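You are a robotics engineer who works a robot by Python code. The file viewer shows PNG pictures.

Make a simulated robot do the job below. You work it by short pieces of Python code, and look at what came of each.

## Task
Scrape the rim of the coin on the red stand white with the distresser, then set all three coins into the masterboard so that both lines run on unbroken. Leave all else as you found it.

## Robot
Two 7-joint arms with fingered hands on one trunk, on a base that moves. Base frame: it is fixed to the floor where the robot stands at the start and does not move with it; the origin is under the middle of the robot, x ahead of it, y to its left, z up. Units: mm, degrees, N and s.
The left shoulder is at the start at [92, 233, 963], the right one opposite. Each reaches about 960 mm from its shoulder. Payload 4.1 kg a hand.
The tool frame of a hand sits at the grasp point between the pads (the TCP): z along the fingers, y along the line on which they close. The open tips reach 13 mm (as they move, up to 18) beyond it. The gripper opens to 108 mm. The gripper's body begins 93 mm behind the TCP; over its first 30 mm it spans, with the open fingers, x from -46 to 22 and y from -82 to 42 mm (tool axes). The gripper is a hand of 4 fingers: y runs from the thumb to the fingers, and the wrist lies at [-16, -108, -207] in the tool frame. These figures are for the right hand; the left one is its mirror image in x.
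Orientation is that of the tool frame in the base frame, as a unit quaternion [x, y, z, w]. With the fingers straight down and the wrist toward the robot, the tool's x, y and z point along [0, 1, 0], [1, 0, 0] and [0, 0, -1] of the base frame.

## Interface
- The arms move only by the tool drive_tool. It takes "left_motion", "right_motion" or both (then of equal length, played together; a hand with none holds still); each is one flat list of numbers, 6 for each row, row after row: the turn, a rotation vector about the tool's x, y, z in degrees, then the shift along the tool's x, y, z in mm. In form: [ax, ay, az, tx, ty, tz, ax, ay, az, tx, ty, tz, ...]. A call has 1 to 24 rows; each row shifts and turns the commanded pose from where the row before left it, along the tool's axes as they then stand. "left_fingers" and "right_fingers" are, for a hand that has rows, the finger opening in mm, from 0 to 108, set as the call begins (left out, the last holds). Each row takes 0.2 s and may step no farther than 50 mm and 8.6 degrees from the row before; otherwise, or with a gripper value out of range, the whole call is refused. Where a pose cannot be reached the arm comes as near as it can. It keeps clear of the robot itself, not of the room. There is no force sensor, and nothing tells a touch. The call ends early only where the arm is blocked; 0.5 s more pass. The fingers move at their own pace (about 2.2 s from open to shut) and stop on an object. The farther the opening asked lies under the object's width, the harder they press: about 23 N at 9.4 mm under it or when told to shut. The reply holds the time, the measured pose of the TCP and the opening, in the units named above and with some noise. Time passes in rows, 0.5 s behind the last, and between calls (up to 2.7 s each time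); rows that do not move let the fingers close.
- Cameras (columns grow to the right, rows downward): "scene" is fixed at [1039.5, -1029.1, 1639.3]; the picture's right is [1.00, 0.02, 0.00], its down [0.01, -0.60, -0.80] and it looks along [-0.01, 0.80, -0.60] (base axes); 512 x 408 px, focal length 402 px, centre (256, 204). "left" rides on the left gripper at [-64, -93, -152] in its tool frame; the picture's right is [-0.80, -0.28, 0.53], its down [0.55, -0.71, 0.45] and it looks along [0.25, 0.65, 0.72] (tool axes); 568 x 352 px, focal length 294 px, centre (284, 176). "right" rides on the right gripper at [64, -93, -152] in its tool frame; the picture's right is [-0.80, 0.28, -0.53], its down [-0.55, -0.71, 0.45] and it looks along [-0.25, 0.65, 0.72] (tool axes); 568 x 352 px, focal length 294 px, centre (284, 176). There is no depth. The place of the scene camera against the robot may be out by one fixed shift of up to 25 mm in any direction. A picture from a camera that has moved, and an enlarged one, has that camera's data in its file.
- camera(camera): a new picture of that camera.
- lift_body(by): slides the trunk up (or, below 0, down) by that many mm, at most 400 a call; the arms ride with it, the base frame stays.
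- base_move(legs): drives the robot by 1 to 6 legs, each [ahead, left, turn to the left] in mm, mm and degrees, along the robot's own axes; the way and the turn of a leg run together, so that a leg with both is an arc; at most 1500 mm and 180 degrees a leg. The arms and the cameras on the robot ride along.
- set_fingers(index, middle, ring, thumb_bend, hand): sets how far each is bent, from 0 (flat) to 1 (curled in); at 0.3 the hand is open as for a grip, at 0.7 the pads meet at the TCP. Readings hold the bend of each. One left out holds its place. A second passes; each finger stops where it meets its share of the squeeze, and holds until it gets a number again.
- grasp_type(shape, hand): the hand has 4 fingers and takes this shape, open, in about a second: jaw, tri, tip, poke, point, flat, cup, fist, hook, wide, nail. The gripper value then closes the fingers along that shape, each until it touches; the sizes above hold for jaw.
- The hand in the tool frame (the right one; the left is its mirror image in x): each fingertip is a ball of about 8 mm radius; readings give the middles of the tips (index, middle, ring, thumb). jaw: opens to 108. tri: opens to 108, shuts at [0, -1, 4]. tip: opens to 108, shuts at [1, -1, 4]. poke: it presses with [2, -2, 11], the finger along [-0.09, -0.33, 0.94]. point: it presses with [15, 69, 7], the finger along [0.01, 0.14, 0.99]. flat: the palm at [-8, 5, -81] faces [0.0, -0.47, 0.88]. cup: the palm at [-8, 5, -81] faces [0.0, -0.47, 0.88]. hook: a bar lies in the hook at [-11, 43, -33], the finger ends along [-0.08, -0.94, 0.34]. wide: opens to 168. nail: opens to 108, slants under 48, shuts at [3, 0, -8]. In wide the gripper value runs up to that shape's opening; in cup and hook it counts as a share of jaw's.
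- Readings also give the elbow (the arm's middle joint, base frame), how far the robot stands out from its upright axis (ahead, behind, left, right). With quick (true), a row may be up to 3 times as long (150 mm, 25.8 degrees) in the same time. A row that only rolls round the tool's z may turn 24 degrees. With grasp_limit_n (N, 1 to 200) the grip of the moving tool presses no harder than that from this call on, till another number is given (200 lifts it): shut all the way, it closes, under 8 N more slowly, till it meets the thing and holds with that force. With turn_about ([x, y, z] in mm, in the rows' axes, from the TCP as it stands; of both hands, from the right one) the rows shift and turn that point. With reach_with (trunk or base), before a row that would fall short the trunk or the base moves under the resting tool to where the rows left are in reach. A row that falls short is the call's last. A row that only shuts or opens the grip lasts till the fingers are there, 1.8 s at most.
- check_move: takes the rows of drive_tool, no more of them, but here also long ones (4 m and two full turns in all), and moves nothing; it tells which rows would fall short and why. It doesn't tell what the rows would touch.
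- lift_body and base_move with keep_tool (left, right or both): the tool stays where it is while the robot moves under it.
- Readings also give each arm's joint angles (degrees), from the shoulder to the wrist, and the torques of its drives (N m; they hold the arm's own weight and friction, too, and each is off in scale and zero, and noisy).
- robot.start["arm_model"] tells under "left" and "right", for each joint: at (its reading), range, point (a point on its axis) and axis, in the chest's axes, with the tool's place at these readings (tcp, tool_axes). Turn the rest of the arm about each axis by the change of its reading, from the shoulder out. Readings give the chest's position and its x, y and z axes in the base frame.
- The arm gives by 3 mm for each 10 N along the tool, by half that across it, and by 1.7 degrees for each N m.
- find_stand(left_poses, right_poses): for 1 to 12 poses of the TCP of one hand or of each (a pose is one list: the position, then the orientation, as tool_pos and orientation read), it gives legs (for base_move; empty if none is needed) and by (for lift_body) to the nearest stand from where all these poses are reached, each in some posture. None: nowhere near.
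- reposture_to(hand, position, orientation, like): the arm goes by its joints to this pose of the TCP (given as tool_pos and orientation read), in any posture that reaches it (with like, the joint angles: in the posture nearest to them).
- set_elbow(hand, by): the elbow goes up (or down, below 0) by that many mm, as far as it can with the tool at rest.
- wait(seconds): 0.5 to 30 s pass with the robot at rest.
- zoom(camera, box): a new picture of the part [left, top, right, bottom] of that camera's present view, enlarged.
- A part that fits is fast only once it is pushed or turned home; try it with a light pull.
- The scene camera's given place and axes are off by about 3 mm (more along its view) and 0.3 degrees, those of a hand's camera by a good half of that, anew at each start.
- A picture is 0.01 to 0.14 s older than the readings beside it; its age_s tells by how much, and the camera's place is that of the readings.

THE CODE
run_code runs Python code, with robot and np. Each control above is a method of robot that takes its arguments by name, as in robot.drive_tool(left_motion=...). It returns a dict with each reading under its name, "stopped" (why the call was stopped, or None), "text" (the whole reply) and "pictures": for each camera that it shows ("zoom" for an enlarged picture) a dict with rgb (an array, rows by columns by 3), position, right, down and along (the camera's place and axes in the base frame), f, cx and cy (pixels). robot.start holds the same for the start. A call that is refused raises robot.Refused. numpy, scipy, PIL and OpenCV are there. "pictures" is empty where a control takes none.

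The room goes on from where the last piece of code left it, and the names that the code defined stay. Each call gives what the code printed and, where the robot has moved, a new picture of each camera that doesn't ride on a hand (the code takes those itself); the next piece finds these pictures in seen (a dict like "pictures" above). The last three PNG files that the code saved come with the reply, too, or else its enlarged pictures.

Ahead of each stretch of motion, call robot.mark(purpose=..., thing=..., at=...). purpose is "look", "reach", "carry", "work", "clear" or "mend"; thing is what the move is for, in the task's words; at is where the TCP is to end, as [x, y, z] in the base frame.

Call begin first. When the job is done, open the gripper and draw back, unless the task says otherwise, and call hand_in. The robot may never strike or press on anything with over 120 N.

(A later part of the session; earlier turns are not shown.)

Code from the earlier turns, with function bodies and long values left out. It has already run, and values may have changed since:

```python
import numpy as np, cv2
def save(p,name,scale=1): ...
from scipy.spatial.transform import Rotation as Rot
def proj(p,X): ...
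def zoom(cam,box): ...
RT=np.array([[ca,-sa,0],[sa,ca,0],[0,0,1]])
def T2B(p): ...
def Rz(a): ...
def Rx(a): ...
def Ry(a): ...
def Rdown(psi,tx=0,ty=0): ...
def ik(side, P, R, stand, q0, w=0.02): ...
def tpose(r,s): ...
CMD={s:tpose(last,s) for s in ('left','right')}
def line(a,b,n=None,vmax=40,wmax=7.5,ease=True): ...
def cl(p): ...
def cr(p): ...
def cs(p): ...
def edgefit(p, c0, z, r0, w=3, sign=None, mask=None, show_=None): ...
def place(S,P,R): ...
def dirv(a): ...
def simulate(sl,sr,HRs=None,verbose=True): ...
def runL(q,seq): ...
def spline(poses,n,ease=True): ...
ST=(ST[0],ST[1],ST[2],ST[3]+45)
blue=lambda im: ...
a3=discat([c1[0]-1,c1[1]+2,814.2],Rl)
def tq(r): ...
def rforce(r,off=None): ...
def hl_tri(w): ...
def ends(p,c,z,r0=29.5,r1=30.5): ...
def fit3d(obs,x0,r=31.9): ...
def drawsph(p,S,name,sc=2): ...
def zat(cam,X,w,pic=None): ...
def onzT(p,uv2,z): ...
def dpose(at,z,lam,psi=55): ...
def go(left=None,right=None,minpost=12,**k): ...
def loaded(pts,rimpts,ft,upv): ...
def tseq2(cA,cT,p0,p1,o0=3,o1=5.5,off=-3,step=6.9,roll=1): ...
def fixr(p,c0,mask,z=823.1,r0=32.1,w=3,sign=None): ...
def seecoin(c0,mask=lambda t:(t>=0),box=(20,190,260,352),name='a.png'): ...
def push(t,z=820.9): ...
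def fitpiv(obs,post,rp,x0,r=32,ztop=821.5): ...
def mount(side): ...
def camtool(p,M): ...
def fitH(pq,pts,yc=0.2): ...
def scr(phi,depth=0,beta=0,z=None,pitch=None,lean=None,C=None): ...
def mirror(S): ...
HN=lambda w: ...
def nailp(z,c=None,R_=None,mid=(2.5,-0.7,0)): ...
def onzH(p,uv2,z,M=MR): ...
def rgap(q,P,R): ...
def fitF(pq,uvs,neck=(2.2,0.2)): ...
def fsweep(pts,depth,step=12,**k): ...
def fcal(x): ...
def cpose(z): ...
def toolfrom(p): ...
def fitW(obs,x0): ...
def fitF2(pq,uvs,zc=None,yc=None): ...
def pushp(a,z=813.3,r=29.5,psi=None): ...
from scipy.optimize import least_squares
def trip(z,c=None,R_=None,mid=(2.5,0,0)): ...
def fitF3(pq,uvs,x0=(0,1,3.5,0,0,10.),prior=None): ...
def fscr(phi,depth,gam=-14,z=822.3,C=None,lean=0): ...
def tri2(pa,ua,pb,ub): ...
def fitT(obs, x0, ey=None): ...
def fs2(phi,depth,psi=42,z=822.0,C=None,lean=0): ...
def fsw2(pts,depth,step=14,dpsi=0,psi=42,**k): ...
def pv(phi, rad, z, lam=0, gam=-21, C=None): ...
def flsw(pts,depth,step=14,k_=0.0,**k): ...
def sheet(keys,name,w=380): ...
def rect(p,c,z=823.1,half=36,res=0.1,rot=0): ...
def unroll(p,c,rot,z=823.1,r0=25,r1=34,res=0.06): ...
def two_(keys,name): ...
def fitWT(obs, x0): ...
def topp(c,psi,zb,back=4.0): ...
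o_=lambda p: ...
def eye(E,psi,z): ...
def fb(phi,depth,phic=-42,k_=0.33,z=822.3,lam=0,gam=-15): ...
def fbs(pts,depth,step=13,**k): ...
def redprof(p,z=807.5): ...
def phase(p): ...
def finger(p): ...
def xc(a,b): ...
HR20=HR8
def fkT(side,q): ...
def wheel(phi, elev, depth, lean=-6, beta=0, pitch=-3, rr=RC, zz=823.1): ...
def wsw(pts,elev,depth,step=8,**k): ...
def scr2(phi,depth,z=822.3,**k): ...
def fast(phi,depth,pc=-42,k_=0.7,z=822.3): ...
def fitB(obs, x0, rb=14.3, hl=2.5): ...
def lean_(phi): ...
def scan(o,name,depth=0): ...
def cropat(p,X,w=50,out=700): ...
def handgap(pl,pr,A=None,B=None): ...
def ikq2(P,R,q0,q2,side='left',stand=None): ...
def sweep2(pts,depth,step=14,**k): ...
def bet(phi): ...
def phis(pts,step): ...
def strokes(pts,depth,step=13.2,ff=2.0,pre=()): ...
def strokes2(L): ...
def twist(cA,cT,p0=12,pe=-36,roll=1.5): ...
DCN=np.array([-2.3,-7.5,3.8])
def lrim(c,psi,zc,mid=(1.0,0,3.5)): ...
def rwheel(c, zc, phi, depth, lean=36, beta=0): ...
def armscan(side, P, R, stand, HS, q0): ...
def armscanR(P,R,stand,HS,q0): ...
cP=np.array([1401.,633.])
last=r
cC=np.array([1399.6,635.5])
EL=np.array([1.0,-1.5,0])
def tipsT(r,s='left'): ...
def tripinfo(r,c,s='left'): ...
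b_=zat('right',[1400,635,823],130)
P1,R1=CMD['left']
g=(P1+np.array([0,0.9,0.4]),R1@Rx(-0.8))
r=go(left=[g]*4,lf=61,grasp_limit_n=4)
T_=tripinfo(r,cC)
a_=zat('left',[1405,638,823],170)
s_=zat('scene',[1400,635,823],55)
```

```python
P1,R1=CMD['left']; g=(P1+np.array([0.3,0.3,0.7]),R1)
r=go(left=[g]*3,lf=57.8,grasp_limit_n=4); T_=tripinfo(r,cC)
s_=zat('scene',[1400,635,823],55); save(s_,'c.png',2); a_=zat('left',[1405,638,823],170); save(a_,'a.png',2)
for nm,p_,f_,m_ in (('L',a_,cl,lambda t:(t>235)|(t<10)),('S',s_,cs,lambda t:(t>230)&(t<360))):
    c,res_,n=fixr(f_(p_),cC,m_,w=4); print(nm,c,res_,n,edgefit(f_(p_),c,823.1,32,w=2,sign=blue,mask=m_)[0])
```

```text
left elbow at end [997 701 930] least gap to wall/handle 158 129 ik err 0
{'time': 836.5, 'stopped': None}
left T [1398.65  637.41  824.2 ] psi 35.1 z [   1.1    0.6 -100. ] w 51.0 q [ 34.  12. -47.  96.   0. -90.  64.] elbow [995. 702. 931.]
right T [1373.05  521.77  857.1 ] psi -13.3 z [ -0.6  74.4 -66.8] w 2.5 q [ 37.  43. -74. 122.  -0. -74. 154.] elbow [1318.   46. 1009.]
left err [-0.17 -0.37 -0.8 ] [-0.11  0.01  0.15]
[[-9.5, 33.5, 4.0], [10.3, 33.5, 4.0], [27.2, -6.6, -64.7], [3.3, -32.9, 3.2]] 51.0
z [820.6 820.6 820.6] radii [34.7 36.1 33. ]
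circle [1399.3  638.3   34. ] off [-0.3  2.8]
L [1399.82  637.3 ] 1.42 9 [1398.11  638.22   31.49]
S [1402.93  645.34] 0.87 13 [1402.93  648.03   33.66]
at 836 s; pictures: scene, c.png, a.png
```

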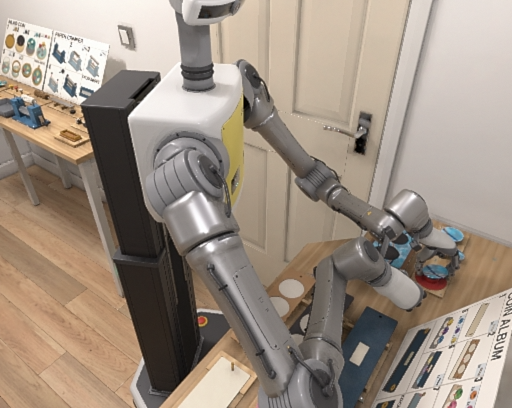

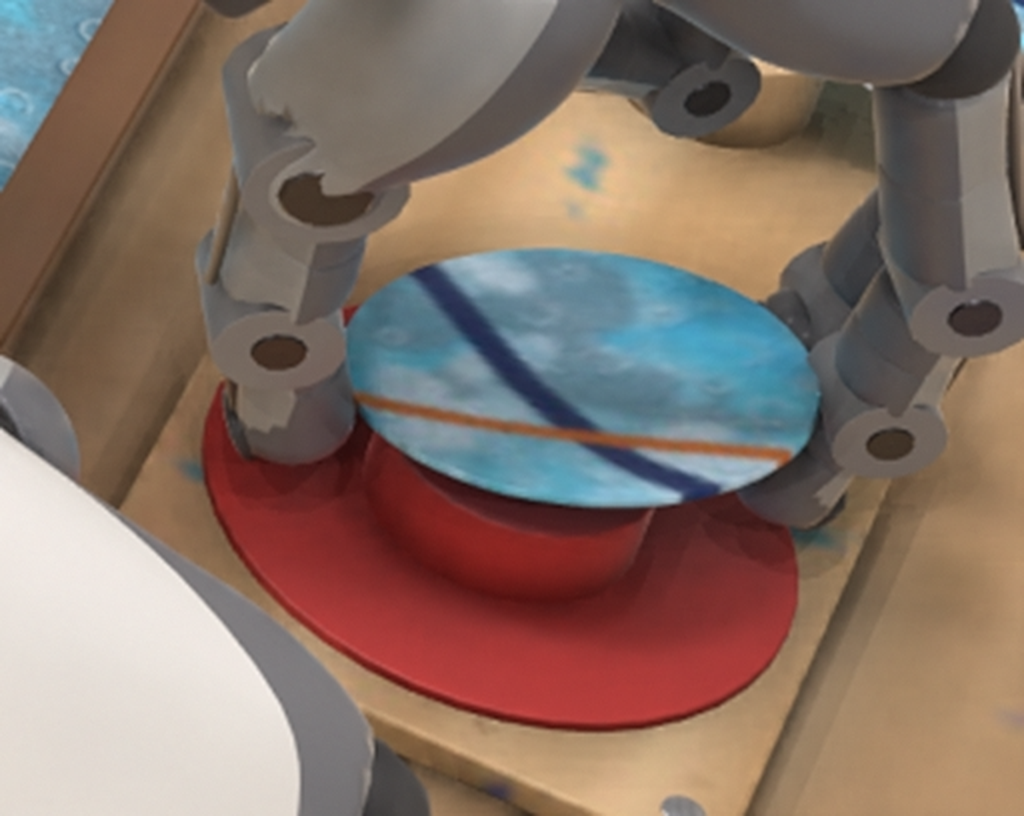

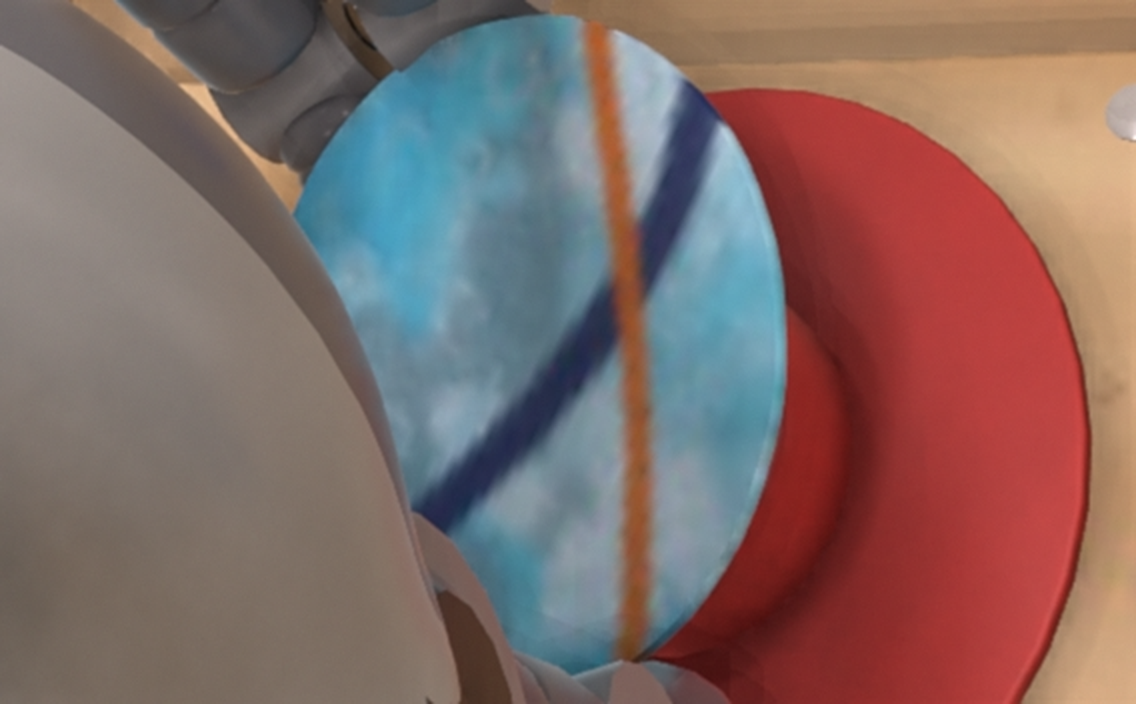

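```python
b_=zat('right',[1403,638,826],130); save(b_,'b.png',2)
ptsS=[(346,360),(370,305),(440,262),(560,248),(680,265),(760,300),(815,375),(810,440),(750,487),(640,507),(520,497),(410,455),(365,410)]
ptsL=[(296,212),(350,118),(440,43),(530,15),(640,42),(720,118),(768,220),(786,340),(770,470),(722,575),(650,650)]
x=fit3d([(cs(s_),ptsS),(cl(a_),ptsL)],[1403,638,829,8,-10])
```

```text
centre [1404.38  643.55  827.81] normal [-0.26  0.07  0.96] tilt 15.4 res 0.75 low [1374.64  651.38  819.32] high [1434.11  635.72  836.3 ]
at 836 s; pictures: b.png
```

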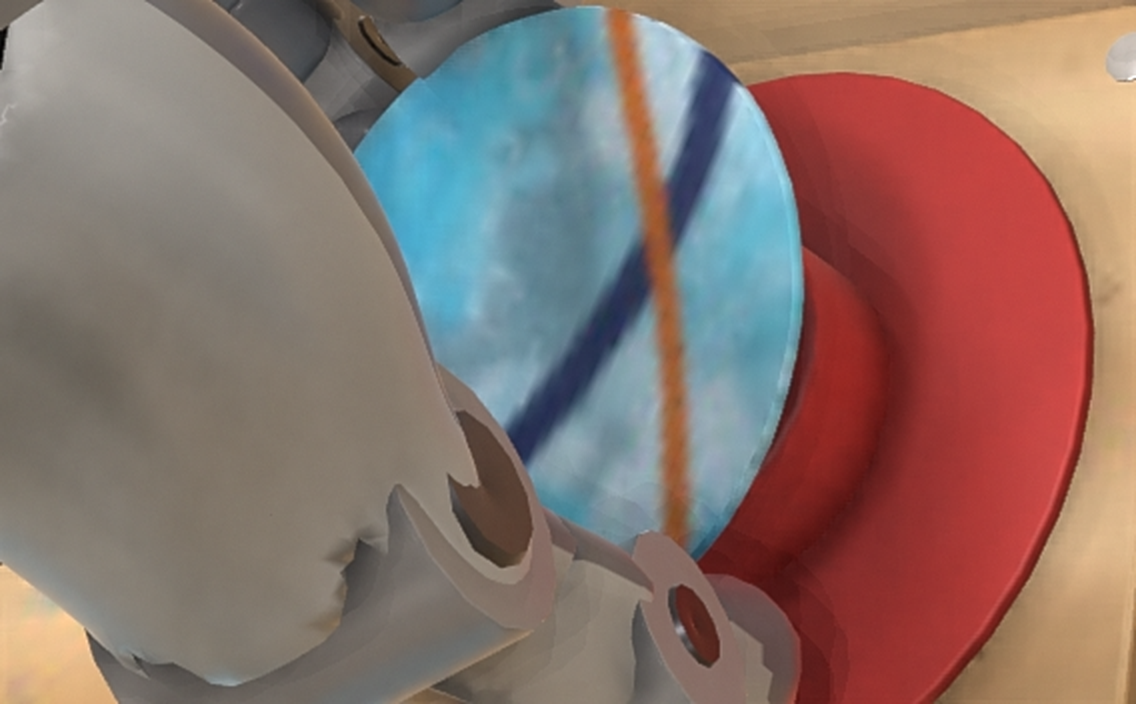

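```python
P1,R1=CMD['left']; tgt=P1+np.array([-3.0,-9.0,8.0])
robot.mark(purpose='carry',thing='coin on the red stand',at=list(T2B(tgt)))
r=go(left=[(P1+np.array(d),R1) for d in ([-0.5,-1.5,1.5],[-1.5,-4.5,3.5],[-2.5,-7.5,6],[-3,-9,8])]); T_=tripinfo(r,cC)
s_=zat('scene',[1400,635,830],55); save(s_,'c.png',2); a_=zat('left',[1403,634,835],170); save(a_,'a.png',2)
```

```text
left elbow at end [999 698 929] least gap to wall/handle 158 130 ik err 0
{'time': 837.8, 'stopped': None}
left T [1397.61  627.1   832.1 ] psi 35.1 z [   1.2    0.8 -100. ] w 50.8 q [ 34.  12. -47.  97.  -0. -92.  64.] elbow [997. 696. 930.]
right T [1373.11  521.69  857.1 ] psi -13.3 z [ -0.6  74.4 -66.8] w 2.5 q [ 37.  43. -74. 122.  -0. -74. 154.] elbow [1318.   46. 1009.]
left err [ 1.78 -1.68 -0.9 ] [ 0.   -0.01  0.15]
[[-9.5, 33.5, 4.0], [10.3, 33.5, 4.0], [27.2, -6.8, -61.1], [3.3, -32.9, 3.2]] 50.8
z [828.6 828.6 828.4] radii [31.1 27.5 39.4]
circle [1398.2  628.    34. ] off [-1.4 -7.5]
at 838 s; pictures: scene, c.png, a.png
```

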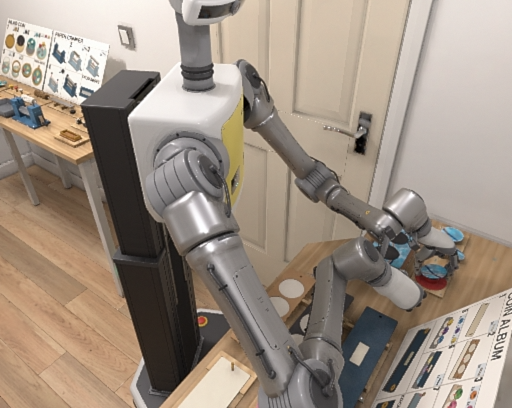

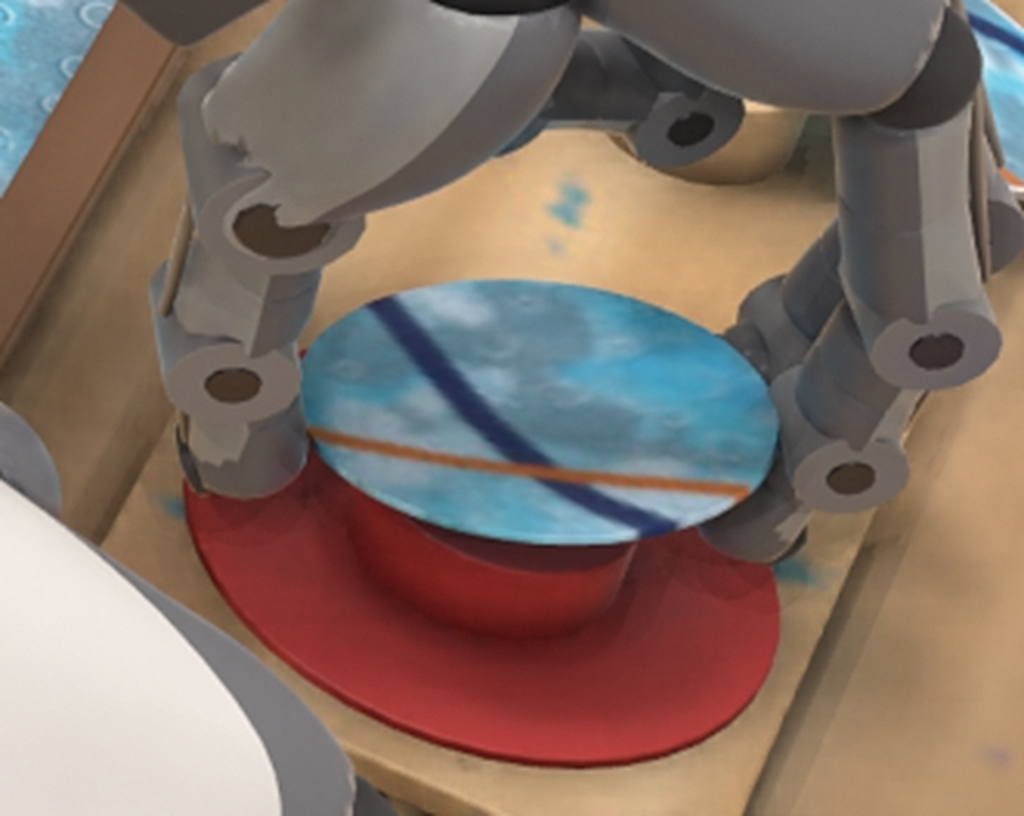

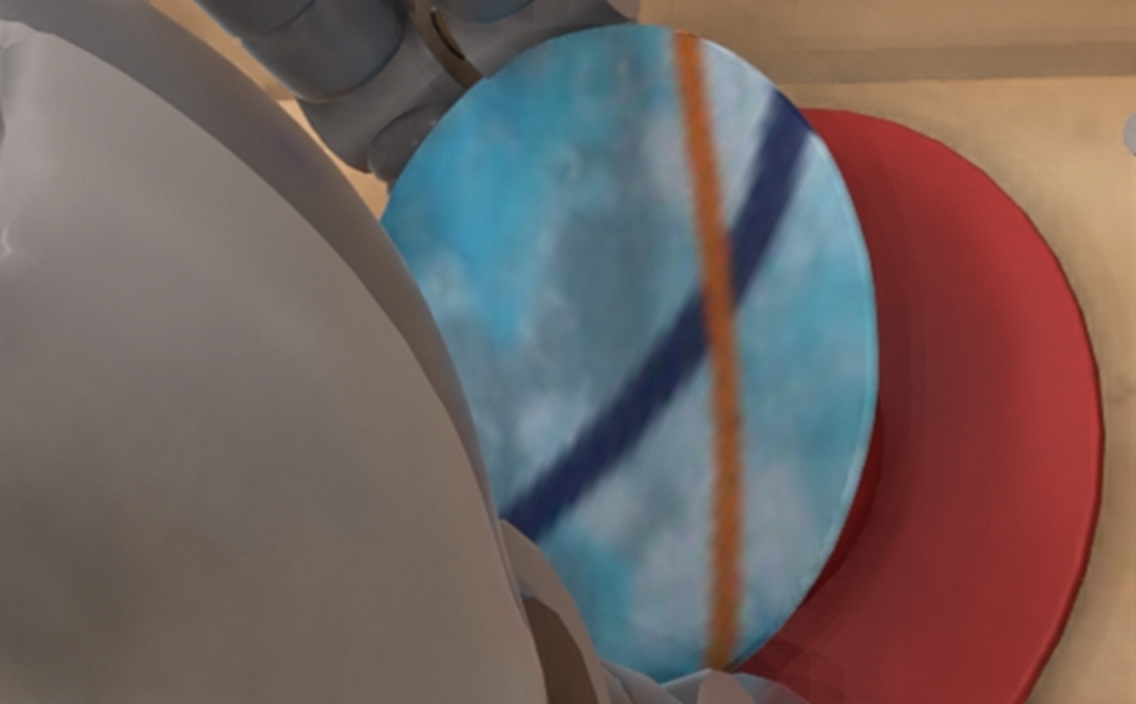

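```python
b_=zat('right',[1403,634,835],130); save(b_,'b.png',2)
def rimpts(p,x,mask,r0=32.0,w=2.5,sign=None):
    # edge points of a tilted coin near a guessed pose (picture at 2x)
    R_=Rot.from_rotvec(np.radians([x[3],x[4],0])).as_matrix(); th=np.radians(np.arange(0,360,6)); th=th[mask(np.degrees(th))]; rs=np.arange(r0-w,r0+w,0.05)
    X=np.array(x[:3])+np.stack([np.outer(np.cos(th),rs),np.outer(np.sin(th),rs),np.zeros((len(th),len(rs)))],-1)@R_.T
    uv=proj(p,(RT@X.reshape(-1,3).T).T).reshape(len(th),len(rs),2).astype(np.float32)
    im=cv2.GaussianBlur(cv2.remap(p['rgb'].astype(np.float32),uv[...,0]-0.5,uv[...,1]-0.5,cv2.INTER_LINEAR),(0,0),sigmaX=3,sigmaY=0.1)
    k=np.gradient((sign or blue)(im),axis=1).argmax(1); ok=(uv[...,0].min(1)>0)&(uv[...,1].min(1)>0)&(uv[...,0].max(1)<p['rgb'].shape[1])&(uv[...,1].max(1)<p['rgb'].shape[0])
    return (uv[np.arange(len(th)),k]*2)[ok]
x0=np.r_[x[0][:3]+np.array([-1.5,-10,8]),x[0][3:]]
for it in range(2):
    obs=[(cs(s_),rimpts(cs(s_),x0,lambda t:((t>70)&(t<190))|(t>230),w=3)),(cl(a_),rimpts(cl(a_),x0,lambda t:(t>240)|(t<75),w=3)),(cr(b_),rimpts(cr(b_),x0,lambda t:(t>240)|(t<70),w=3))]
    x0,Rc_=fit3d(obs,x0,r=32.05)
P,R=tpose(last,'left'); CH=R.T@(x0[:3]-0.8*Rc_[:,2]-P); NH=R.T@Rc_[:,2]; print(CH,NH)
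```

```text
centre [1401.52  629.82  838.69] normal [-0.26  0.07  0.96] tilt 15.5 res 2.21 low [1371.83  638.34  830.15] high [1431.21  621.3   847.23]
centre [1401.56  629.79  838.72] normal [-0.26  0.07  0.96] tilt 15.4 res 2.79 low [1371.89  638.44  830.22] high [1431.22  621.14  847.23]
[-0.24  4.99 -5.78] [ 0.21 -0.15 -0.97]
at 838 s; pictures: b.png
```

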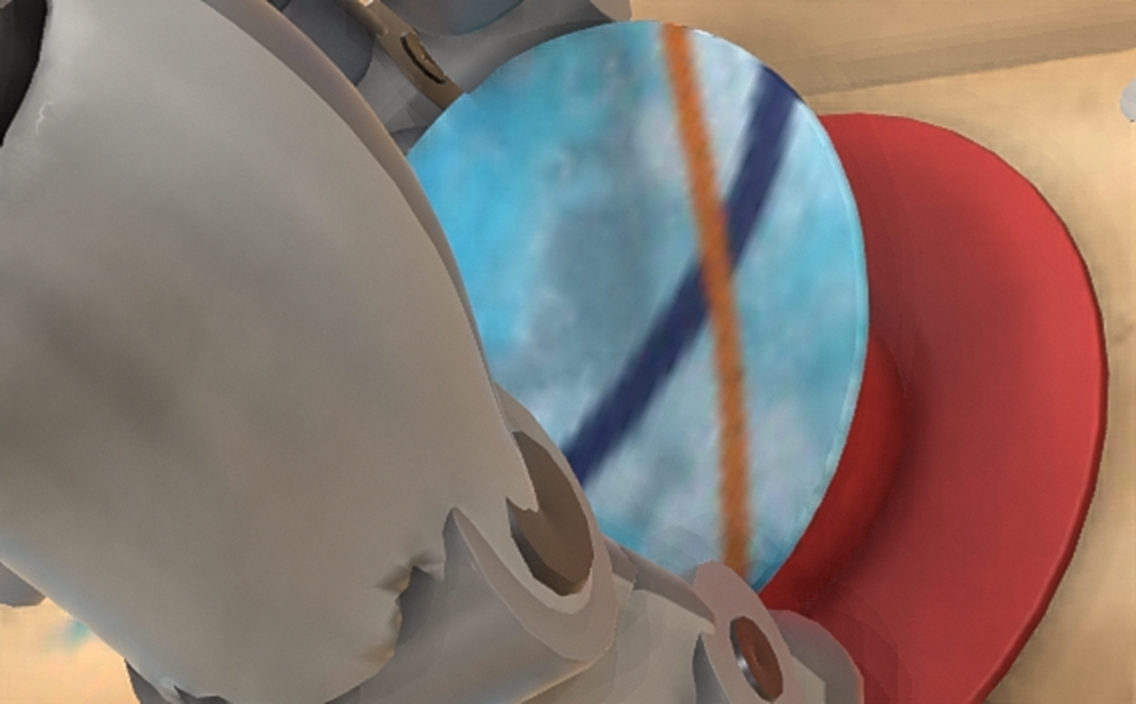

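```python
def lcoin(c,psi,Rt=np.eye(3)):
    R_=Rdown(psi)@Rt; return np.array(c,float)-R_@CH,R_
def coinframe(pl):
    n=pl[1]@NH; ax=np.cross([0,0,1],n); return pl[0]+pl[1]@CH,Rot.from_rotvec(ax/np.linalg.norm(ax)*np.arccos(n[2]/np.linalg.norm(n))).as_matrix()
def rw2(cf,phi,depth,lean=76,beta=0,dz=0):
    c,Rn=cf; R_=Rn@Rdown(phi+90+beta)@Ry(lean)@Rz(13)@Rx(8)
    return c+Rn@((46.4-depth)*dirv(phi)+np.array([0,0,dz]))-R_@DCN,R_
SL=hl_tri(51)
for psl in (-5,-15):
  pl=lcoin([1401,633,839],psl); cf=coinframe(pl)
  for ln in (36,50,62,76):
    for be in (0,12):
        prs=[rw2(cf,psl-90+d,0,ln,be) for d in (-12,0,12)]
        o=simulate([pl],prs,HR20,verbose=False); fl=min((place(HR20,*p_)[:,2]-place(HR20,*p_)[:,3]).min() for p_ in prs)
        print(psl,ln,be,o[:,0].round(),'poster',o[:,4].round(),'err',o[:,6].round(),'elbow z',o[:,9].round(),round(fl))
```

```text
-5 36 0 [-30. -14.   2.] poster [84. 72. 70.] err [0. 0. 0.] elbow z [1016. 1037. 1059.] 839
-5 36 12 [-19.  -2.   9.] poster [78. 72. 76.] err [0. 0. 0.] elbow z [1040. 1062. 1085.] 838
-5 50 0 [-18.   5.  13.] poster [68. 54. 52.] err [0. 0. 0.] elbow z [ 995. 1023. 1054.] 839
-5 50 12 [-1. 18. 10.] poster [59. 54. 48.] err [0. 0. 0.] elbow z [1020. 1052. 1087.] 838
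-5 62 0 [ 8. 20. 13.] poster [55. 41. 37.] err [0. 0. 0.] elbow z [ 976. 1010. 1049.] 839
-5 62 12 [24. 18. 10.] poster [46. 40. 22.] err [0. 0. 0.] elbow z [ 999. 1038. 1085.] 839
-5 76 0 [27. 20. 12.] poster [42. 30. 20.] err [0. 0. 0.] elbow z [ 956.  991. 1028.] 828
-5 76 12 [24. 17.  9.] poster [35. 24. -5.] err [0. 0. 0.] elbow z [ 966. 1008. 1051.] 828
-15 36 0 [-30. -14.   2.] poster [99. 82. 71.] err [0. 0. 0.] elbow z [1000. 1018. 1037.] 839
-15 36 12 [-19.  -2.   9.] poster [90. 76. 73.] err [0. 0. 0.] elbow z [1022. 1041. 1062.] 838
-15 50 0 [-18.   5.  13.] poster [86. 66. 53.] err [0. 0. 0.] elbow z [ 979. 1002. 1028.] 839
-15 50 12 [-1. 18. 10.] poster [73. 58. 55.] err [0. 0. 0.] elbow z [1001. 1027. 1057.] 838
-15 62 0 [ 8. 20. 13.] poster [74. 53. 40.] err [0. 0. 0.] elbow z [ 961.  989. 1023.] 839
-15 62 12 [24. 18. 10.] poster [60. 45. 40.] err [0. 0. 0.] elbow z [ 980. 1014. 1053.] 839
-15 76 0 [27. 20. 12.] poster [61. 40. 30.] err [0. 0. 0.] elbow z [ 934.  965. 1001.] 828
-15 76 12 [24. 17.  9.] poster [47. 34. 23.] err [0. 0. 0.] elbow z [ 958.  995. 1034.] 828
at 838 s; pictures: none, as the robot has not moved
```

```python
plT=lcoin([1401,633,839],-15); cf=coinframe(plT)
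sl=line(CMD['left'],plT,n=9); gR=rw2(cf,-105,-8,74)
sr=spline([CMD['right'],rw2(cf,-105,-45,66,4),gR],12)
o=simulate(sl,sr,HR20,verbose=False); print(o[:,[0,4,6,9]].round().astype(int).T)
q=np.array(last['right_joint angles'])
for p_ in sr: q,e,_=ik('right',*p_,ST,q)
print(q.round(),e)
print(runL(np.array(last['left_joint angles']),sl)[-1])
```

```text
[[  28   30   34   41   50   58   60   50   42   36   31   27]
 [  35   35   35   35   35   34   34   34   34   35   36   38]
 [   0    0    0    0    0    0    0    0    0    0    0    0]
 [1006 1004 1000  997  992  988  983  977  972  967  963  960]]
[ 32.  34. -74. 106. -26. -64. 165.] 0.00046343840899996485
[ 39  27 -49 101  36 -67  21   0 980 791 978  68  27]
at 838 s; pictures: none, as the robot has not moved
```

```python
plT=lcoin([1401,633,839],-4); cf=coinframe(plT)
sl=line(CMD['left'],plT,n=9); gR=rw2(cf,-97,-8,74)
sr=spline([CMD['right'],rw2(cf,-100,-45,66,2),gR],12)
o=simulate(sl,sr,HR20,verbose=False); print(o[:,[0,4,6,9]].round().astype(int).T)
robot.mark(purpose='reach',thing='rim of the coin on the red stand',at=list(T2B(gR[0])))
if o[:,0].min()>15:
    r=go(left=sl,right=sr,mingap=42); OFFR=tq(r); print(r['left_fingertips'],r['right_fingertips'])
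    P,R=tpose(r,'right'); pd=P+R@DCN
    a_=zat('left',pd+[0,18,0],120); b_=zat('right',pd+[0,12,0],110); s_=zat('scene',pd+[0,20,0],60); save(a_,'a.png',2); save(b_,'b.png',2); save(s_,'c.png',2)
```

```text
[[  29   31   34   40   47   55   61   57   48   40   34   29]
 [  33   32   30   28   26   23   21   19   19   21   23   26]
 [   0    0    0    0    0    0    0    0    0    0    0    0]
 [1007 1006 1004 1001  998  994  991  987  983  979  975  972]]
least gap hands 29.0 right to wall/poster 171.0 19.0 right elbow z 972.0
left elbow at end [979 773 962] least gap to wall/handle 86 50 ik err 0
{'time': 840.7, 'stopped': None}
left T [1396.85  633.5   831.8 ] psi -3.8 z [   0.1    0.2 -100. ] w 50.8 q [ 38.  25. -49. 102.  26. -72.  33.] elbow [976. 771. 966.]
right T [1401.63  579.76  853.7 ] psi -5.2 z [  3.6  89.1 -45.2] w 3.2 q [ 23.  31. -60. 105. -23. -49. 147.] elbow [1239.   63.  928.]
left err [ 0.81 -0.09 -1.42] [ 0.1  -0.06  0.2 ]
right err [0.41 2.58 0.9 ] [-0.29 -0.05 -0.32]
[[-9.5, 33.5, 4.0], [10.3, 33.5, 4.0], [27.2, -6.8, -61.1], [3.3, -32.9, 3.2]] [[2.5, -1.5, 1.2], [-9.7, -1.5, -63.4], [-26.5, -3.5, -70.5], [0.3, -15.4, 4.3]]
at 841 s; pictures: scene, a.png, b.png, c.png
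```

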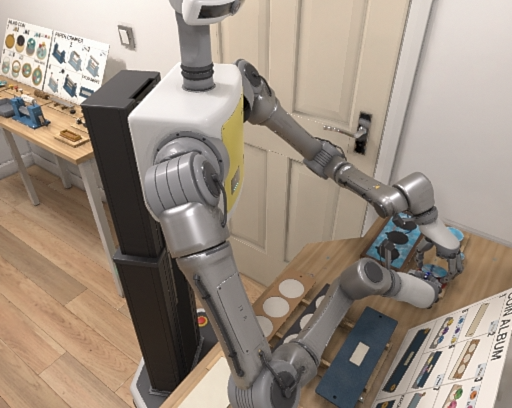

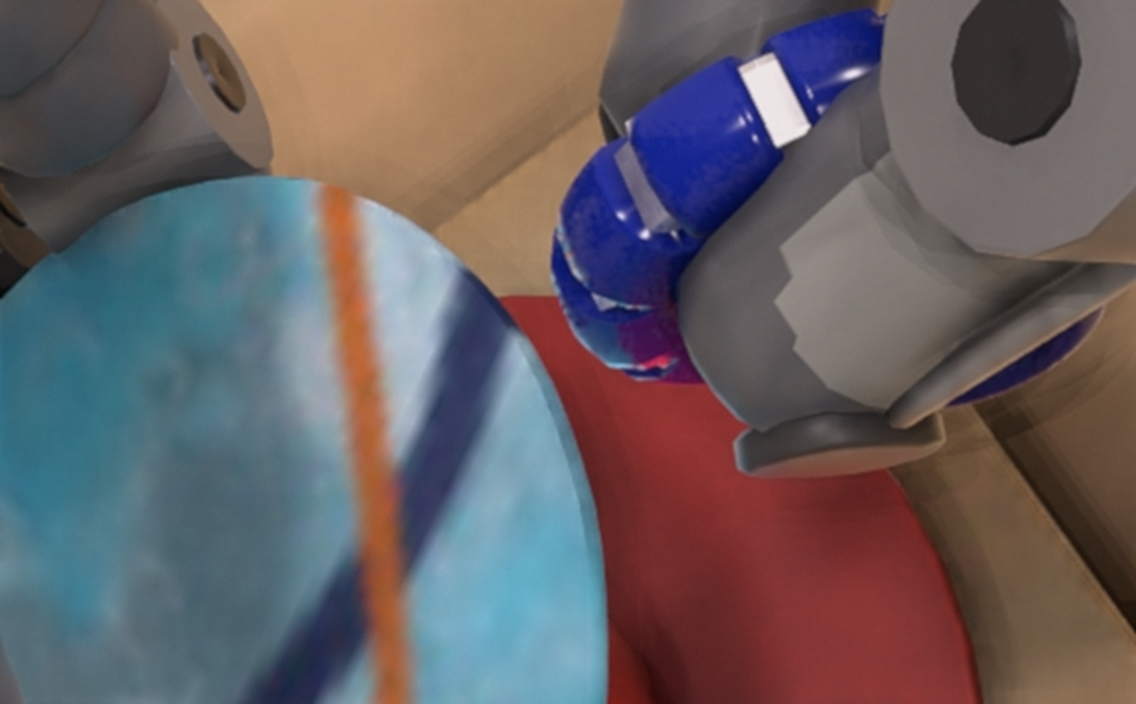

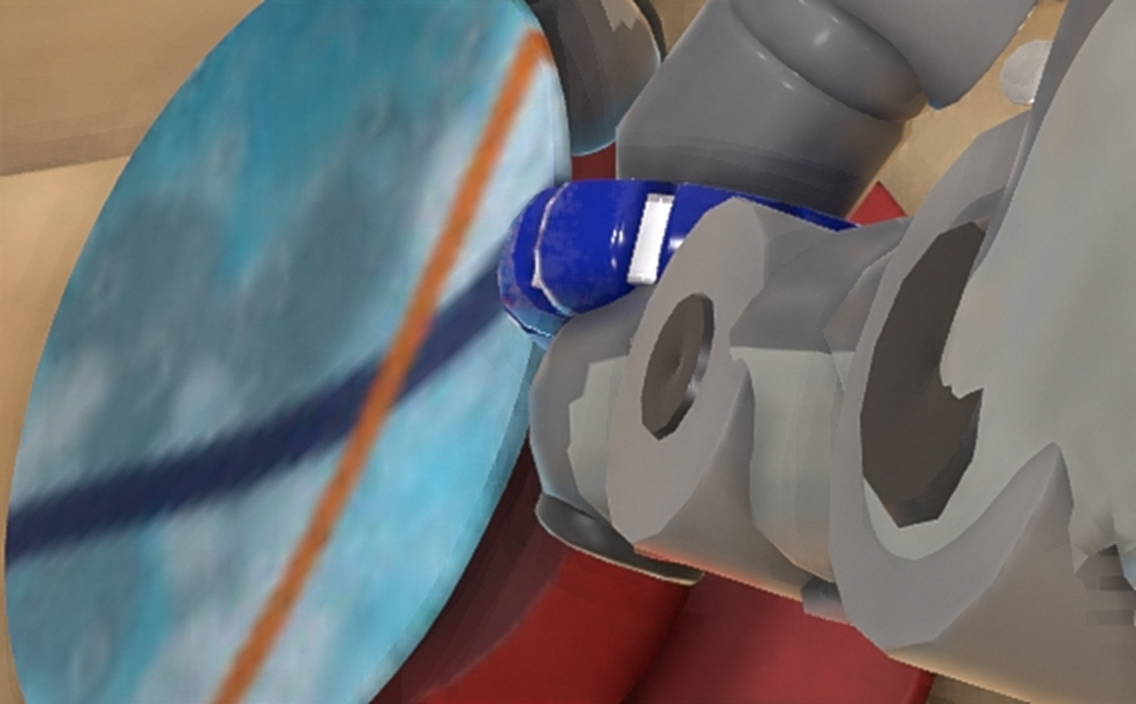

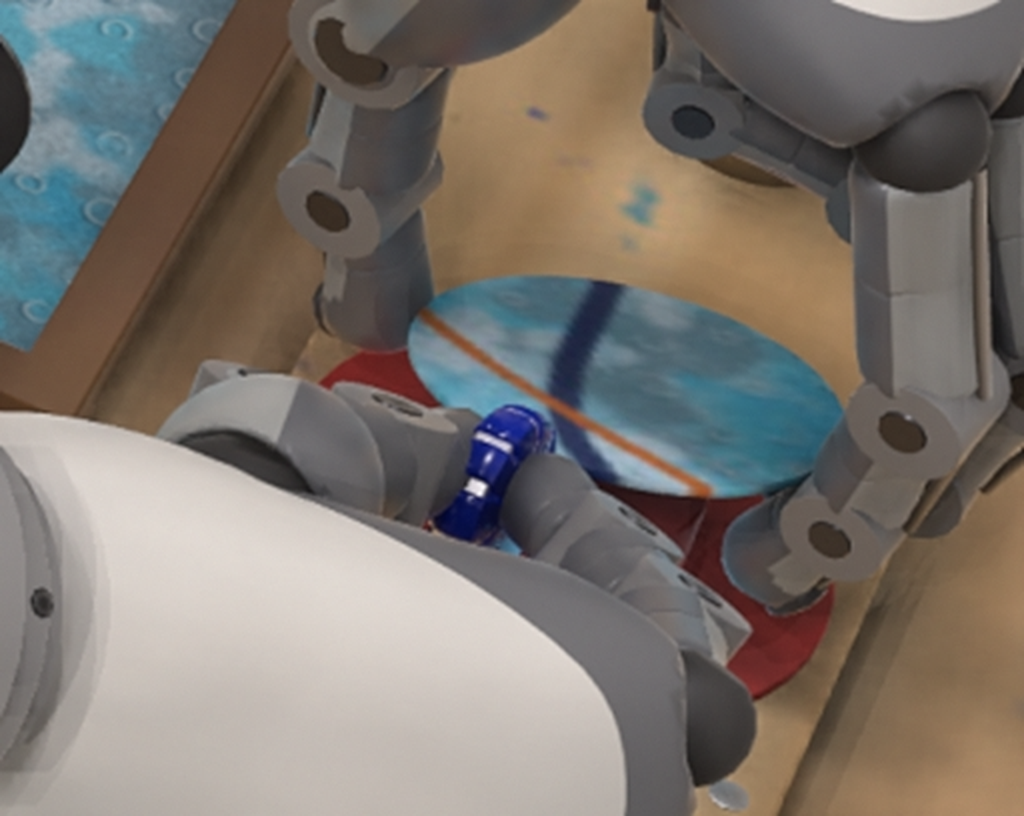

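```python
xs=fitB([(cl(a_),[(162,1,(759,61)),(162,-1,(793,139)),(198,1,(622,147)),(198,-1,(665,232)),(231,-1,(607,303))],1),
         (cr(b_),[(162,-1,(641,281)),(162,1,(660,196))],0.7),(cs(s_),[(162,0,(495,443)),(129,0,(476,487))],0.4)],[-2,-7,4,-10,-12,16])
P,R=tpose(last,'right'); cfm=coinframe(tpose(last,'left')); d=cfm[1].T@(P+R@xs[:3]-cfm[0]); print('disc in coin frame: r',np.hypot(d[0],d[1]).round(1),'phi',np.degrees(np.arctan2(d[1],d[0])).round(1),'z',d[2].round(1))
Rt=Rot.from_rotvec(np.radians([xs[3],0,xs[4]])).as_matrix()
for a in (231,270.5):
    e=np.radians(a-xs[5]); d=cfm[1].T@(P+R@(xs[:3]+Rt@np.array([-14.3*np.cos(e),0,-14.3*np.sin(e)]))-cfm[0]); print(a,'r',np.hypot(d[0],d[1]).round(1),'z',d[2].round(1))
print('axis in coin frame',(cfm[1].T@R@Rt[:,1]).round(2))
x1=np.r_[cfm[0]+0.8*cfm[1][:,2],np.degrees(Rot.from_matrix(cfm[1]).as_rotvec())[:2]]
obs=[(cs(s_),rimpts(cs(s_),x1,lambda t:((t>30)&(t<160))|((t>200)&(t<235))|((t>290)&(t<330)),w=3)),(cl(a_),rimpts(cl(a_),x1,lambda t:(t>200)&(t<320),w=3)),(cr(b_),rimpts(cr(b_),x1,lambda t:((t>30)&(t<150))|((t>190)&(t<235)),w=3))]
x2,_=fit3d(obs,x1,r=32.05); print(x1)
```

```text
centre [-4.7 -5.1  6.7] tilt x,z [-10.2 -15.3] eyelet below horizontal 16.6 res [-0.3 -0.1  0.1 -0.2  0.1  0.2 -0.1 -0.4  0.1 -0.  -0.2  1.5 -0.4  1.5  0.1  0.7 -0.1  0.7] T [1396.2  584.1  847.1]
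disc in coin frame: r 50.0 phi -95.7 z -0.6
231 r 39.1 z 8.6
270.5 r 35.8 z -0.4
axis in coin frame [ 0.99 -0.15  0.05]
centre [1402.97  635.15  836.85] normal [-0.13  0.22  0.97] tilt 14.6 res 1.3 low [1386.77  661.59  828.75] high [1419.17  608.71  844.96]
[1401.7   633.09  838.36  -12.46   -8.07]
at 841 s; pictures: none, as the robot has not moved
```

```python
cc,Rn=cfm; cc=cc+np.array([0.6,1.0,-0.7]); G0=CMD['right']; ph0=-95.7
def rel(dphi,inw,dz=0):
    Q=Rn@Rz(dphi)@Rn.T; p=G0[0]-Rn@(inw*dirv(ph0))+Rn[:,2]*dz
    return cc+Q@(p-cc),Q@G0[1]
robot.mark(purpose='work',thing='rim of the coin on the red stand',at=list(T2B(rel(0,5)[0])))
r=go(right=[rel(0,2),rel(0,3.5),rel(0,4.6)]); print(r['left_fingertips'],r['left_gripper_width'],rforce(r)[1])
pd=tpose(r,'right')[0]+tpose(r,'right')[1]@xs[:3]
a2=zoom('left',[318,232,408,288]) if False else zat('left',pd+[0,14,-2],90); save(a2,'a.png',2)
```

```text
least gap hands 25.0 right to wall/poster 170.0 28.0 right elbow z 926.0
{'time': 841.8, 'stopped': None}
left T [1396.91  633.42  831.9 ] psi -3.8 z [   0.1    0.2 -100. ] w 50.8 q [ 38.  25. -49. 102.  26. -72.  33.] elbow [976. 771. 966.]
right T [1401.75  583.48  851.9 ] psi -5.2 z [  3.6  89.1 -45.2] w 3.2 q [ 24.  31. -60. 104. -23. -49. 147.] elbow [1240.   67.  926.]
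right err [-0.    1.82  0.02] [-0.29 -0.05 -0.32]
[[-9.5, 33.5, 4.0], [10.3, 33.5, 4.0], [27.2, -6.8, -61.1], [3.3, -32.9, 3.2]] 50.8 [ 0.16 -0.03 -0.05]
at 842 s; pictures: scene, a.png
```

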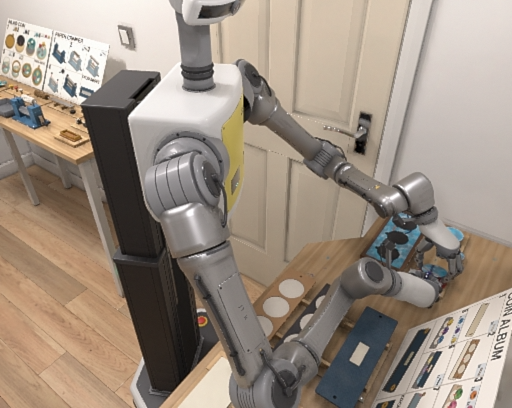

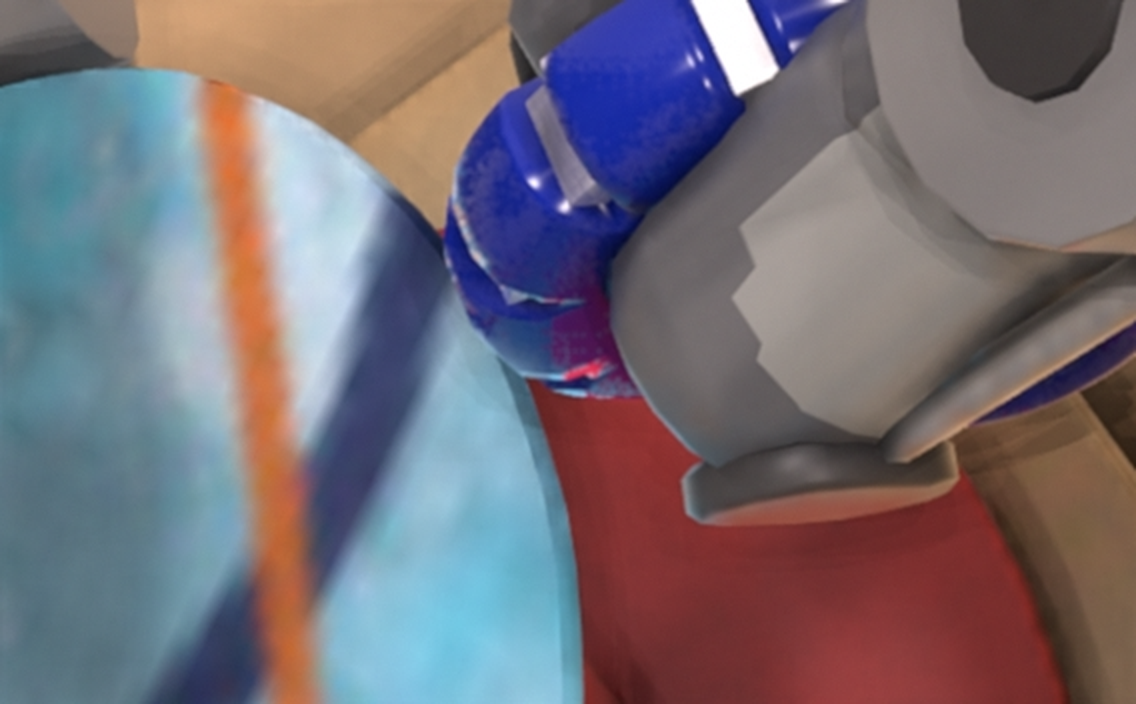

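```python
seq=[rel(0,5.8),rel(-4,6.6)]+[rel(a,6.8) for a in (-10,-12,-6,2,8,10,4,-4,-10,-12,-6,2,8,9)]
r=go(right=seq); print(r['left_fingertips'],r['left_gripper_width'],r['right_fingertips'],rforce(r)[1],np.round(np.array(r['right_joint torques']),2))
a3=zat('left',pd+[0,14,-2],90); save(a3,'a.png',2); s_=zat('scene',pd+[0,20,0],60); save(s_,'c.png',2)
```

```text
least gap hands 17.0 right to wall/poster 151.0 25.0 right elbow z 893.0
Traceback (most recent call last):
  File "code550", line 2, in <module>
    r=go(right=seq); print(r['left_fingertips'],r['left_gripper_width'],r['right_fingertips'],rforce(r)[1],np.round(np.array(r['right_joint torques']),2))
  File "code261", line 11, in go
    assert o[:,4].min()>=minpost and o[:,3].min()>=15 and o[:,9].min()>=900,'right arm too near'
           ^^^^^^^^^^^^^^^^^^^^^^^^^^^^^^^^^^^^^^^^^^^^^^^^^^^^^^^^^^^^^^^^
AssertionError: right arm too near
at 842 s; pictures: none, as the robot has not moved
```

```python
def rel(dphi,inw,dz=0,k=0.4):
    Q=Rn@Rz(dphi)@Rn.T; Q2=Rn@Rz(k*dphi+2*min(1,abs(dphi)/4))@Rn.T; d0=G0[0]+G0[1]@xs[:3]
    p=cc+Q@(d0-Rn@(inw*dirv(ph0))+Rn[:,2]*dz-cc); R_=Q2@G0[1]
    return p-R_@xs[:3],R_
seq=[rel(0,5.8),rel(-4,6.6)]+[rel(a,6.8) for a in (-9,-11,-6,2,8,10,4,-4,-9,-11,-6,2,8,9)]
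r=go(right=seq); print(r['left_fingertips'],r['left_gripper_width'],r['right_fingertips'],rforce(r)[1],np.round(np.array(r['right_joint torques']),2))
a3=zat('left',pd+[0,14,-2],90); save(a3,'a.png',2); s_=zat('scene',pd+[0,20,0],60); save(s_,'c.png',2)
```

```text
least gap hands 18.0 right to wall/poster 157.0 27.0 right elbow z 915.0
{'time': 845.5, 'stopped': None}
left T [1396.77  633.44  832.  ] psi -3.8 z [   0.1    0.2 -100. ] w 55.4 q [ 38.  25. -49. 102.  26. -72.  33.] elbow [976. 771. 966.]
right T [1409.7   586.03  853.  ] psi 0.2 z [ -5.8  88.4 -46.4] w 3.2 q [ 26.  34. -60. 104. -16. -44. 144.] elbow [1262.   61.  942.]
right err [-0.08  1.75  0.55] [-0.29 -0.28 -0.17]
[[-9.7, 37.0, 4.6], [9.4, 36.1, 3.7], [26.9, -7.8, -60.3], [3.8, -35.9, 3.4]] 55.4 [[2.5, -1.5, 1.2], [-9.7, -1.5, -63.4], [-26.5, -3.5, -70.5], [0.3, -15.4, 4.3]] [-0.05  0.03 -0.05] [14.31  6.38  9.84  5.43 -1.39  0.44 -0.12]
at 846 s; pictures: scene, a.png, c.png
```

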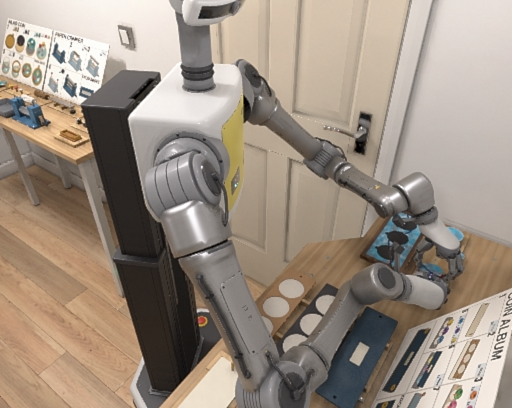

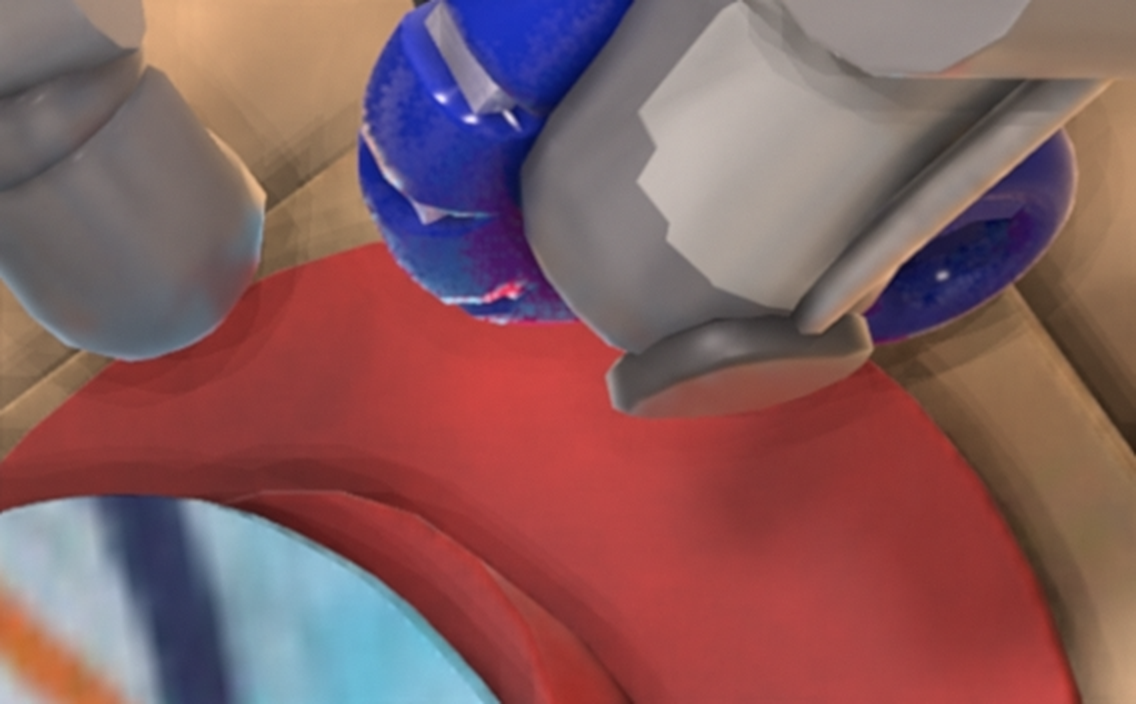

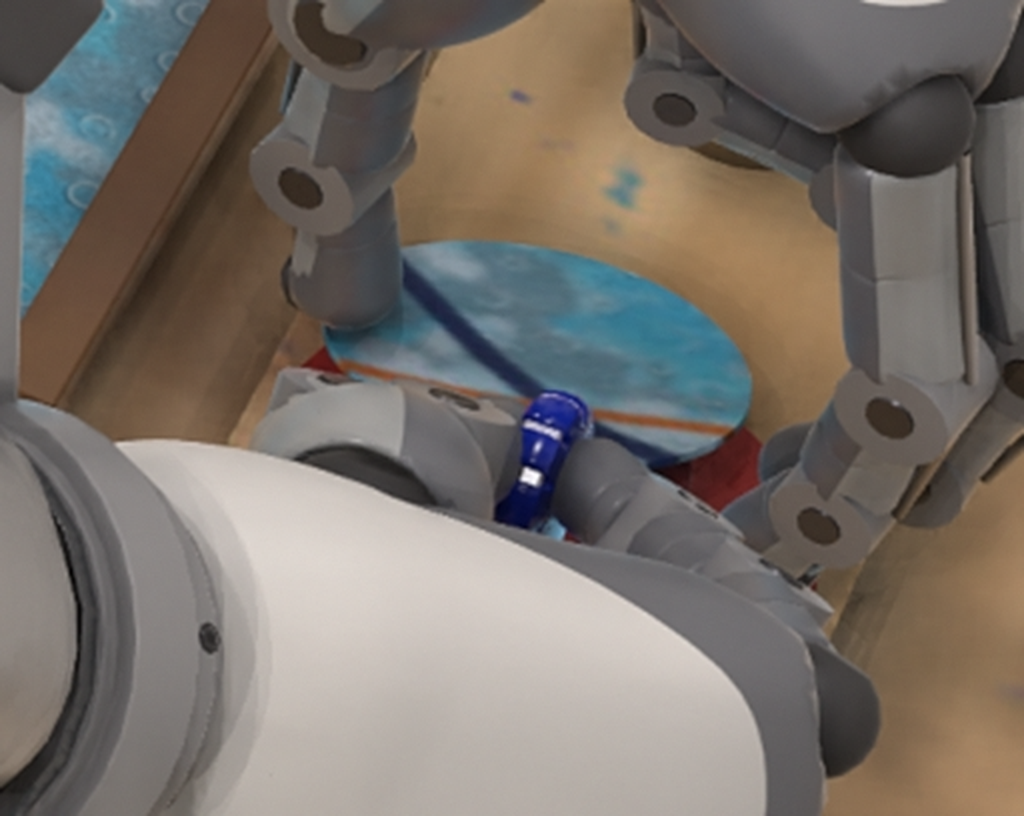

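```python
a_=zat('left',[1390,650,818],150); b_=zat('right',[1390,650,818],130); s_=zat('scene',[1392,648,818],55); save(a_,'a.png',2); save(b_,'b.png',2); save(s_,'c.png',2)
print(tipsT(last).round(1))
```

```text
[[1433.   621.3  827.4]
 [1433.4  640.4  828.3]
 [1390.7  660.7  892.3]
 [1361.2  639.6  828.6]]
at 846 s; pictures: a.png, b.png, c.png
```

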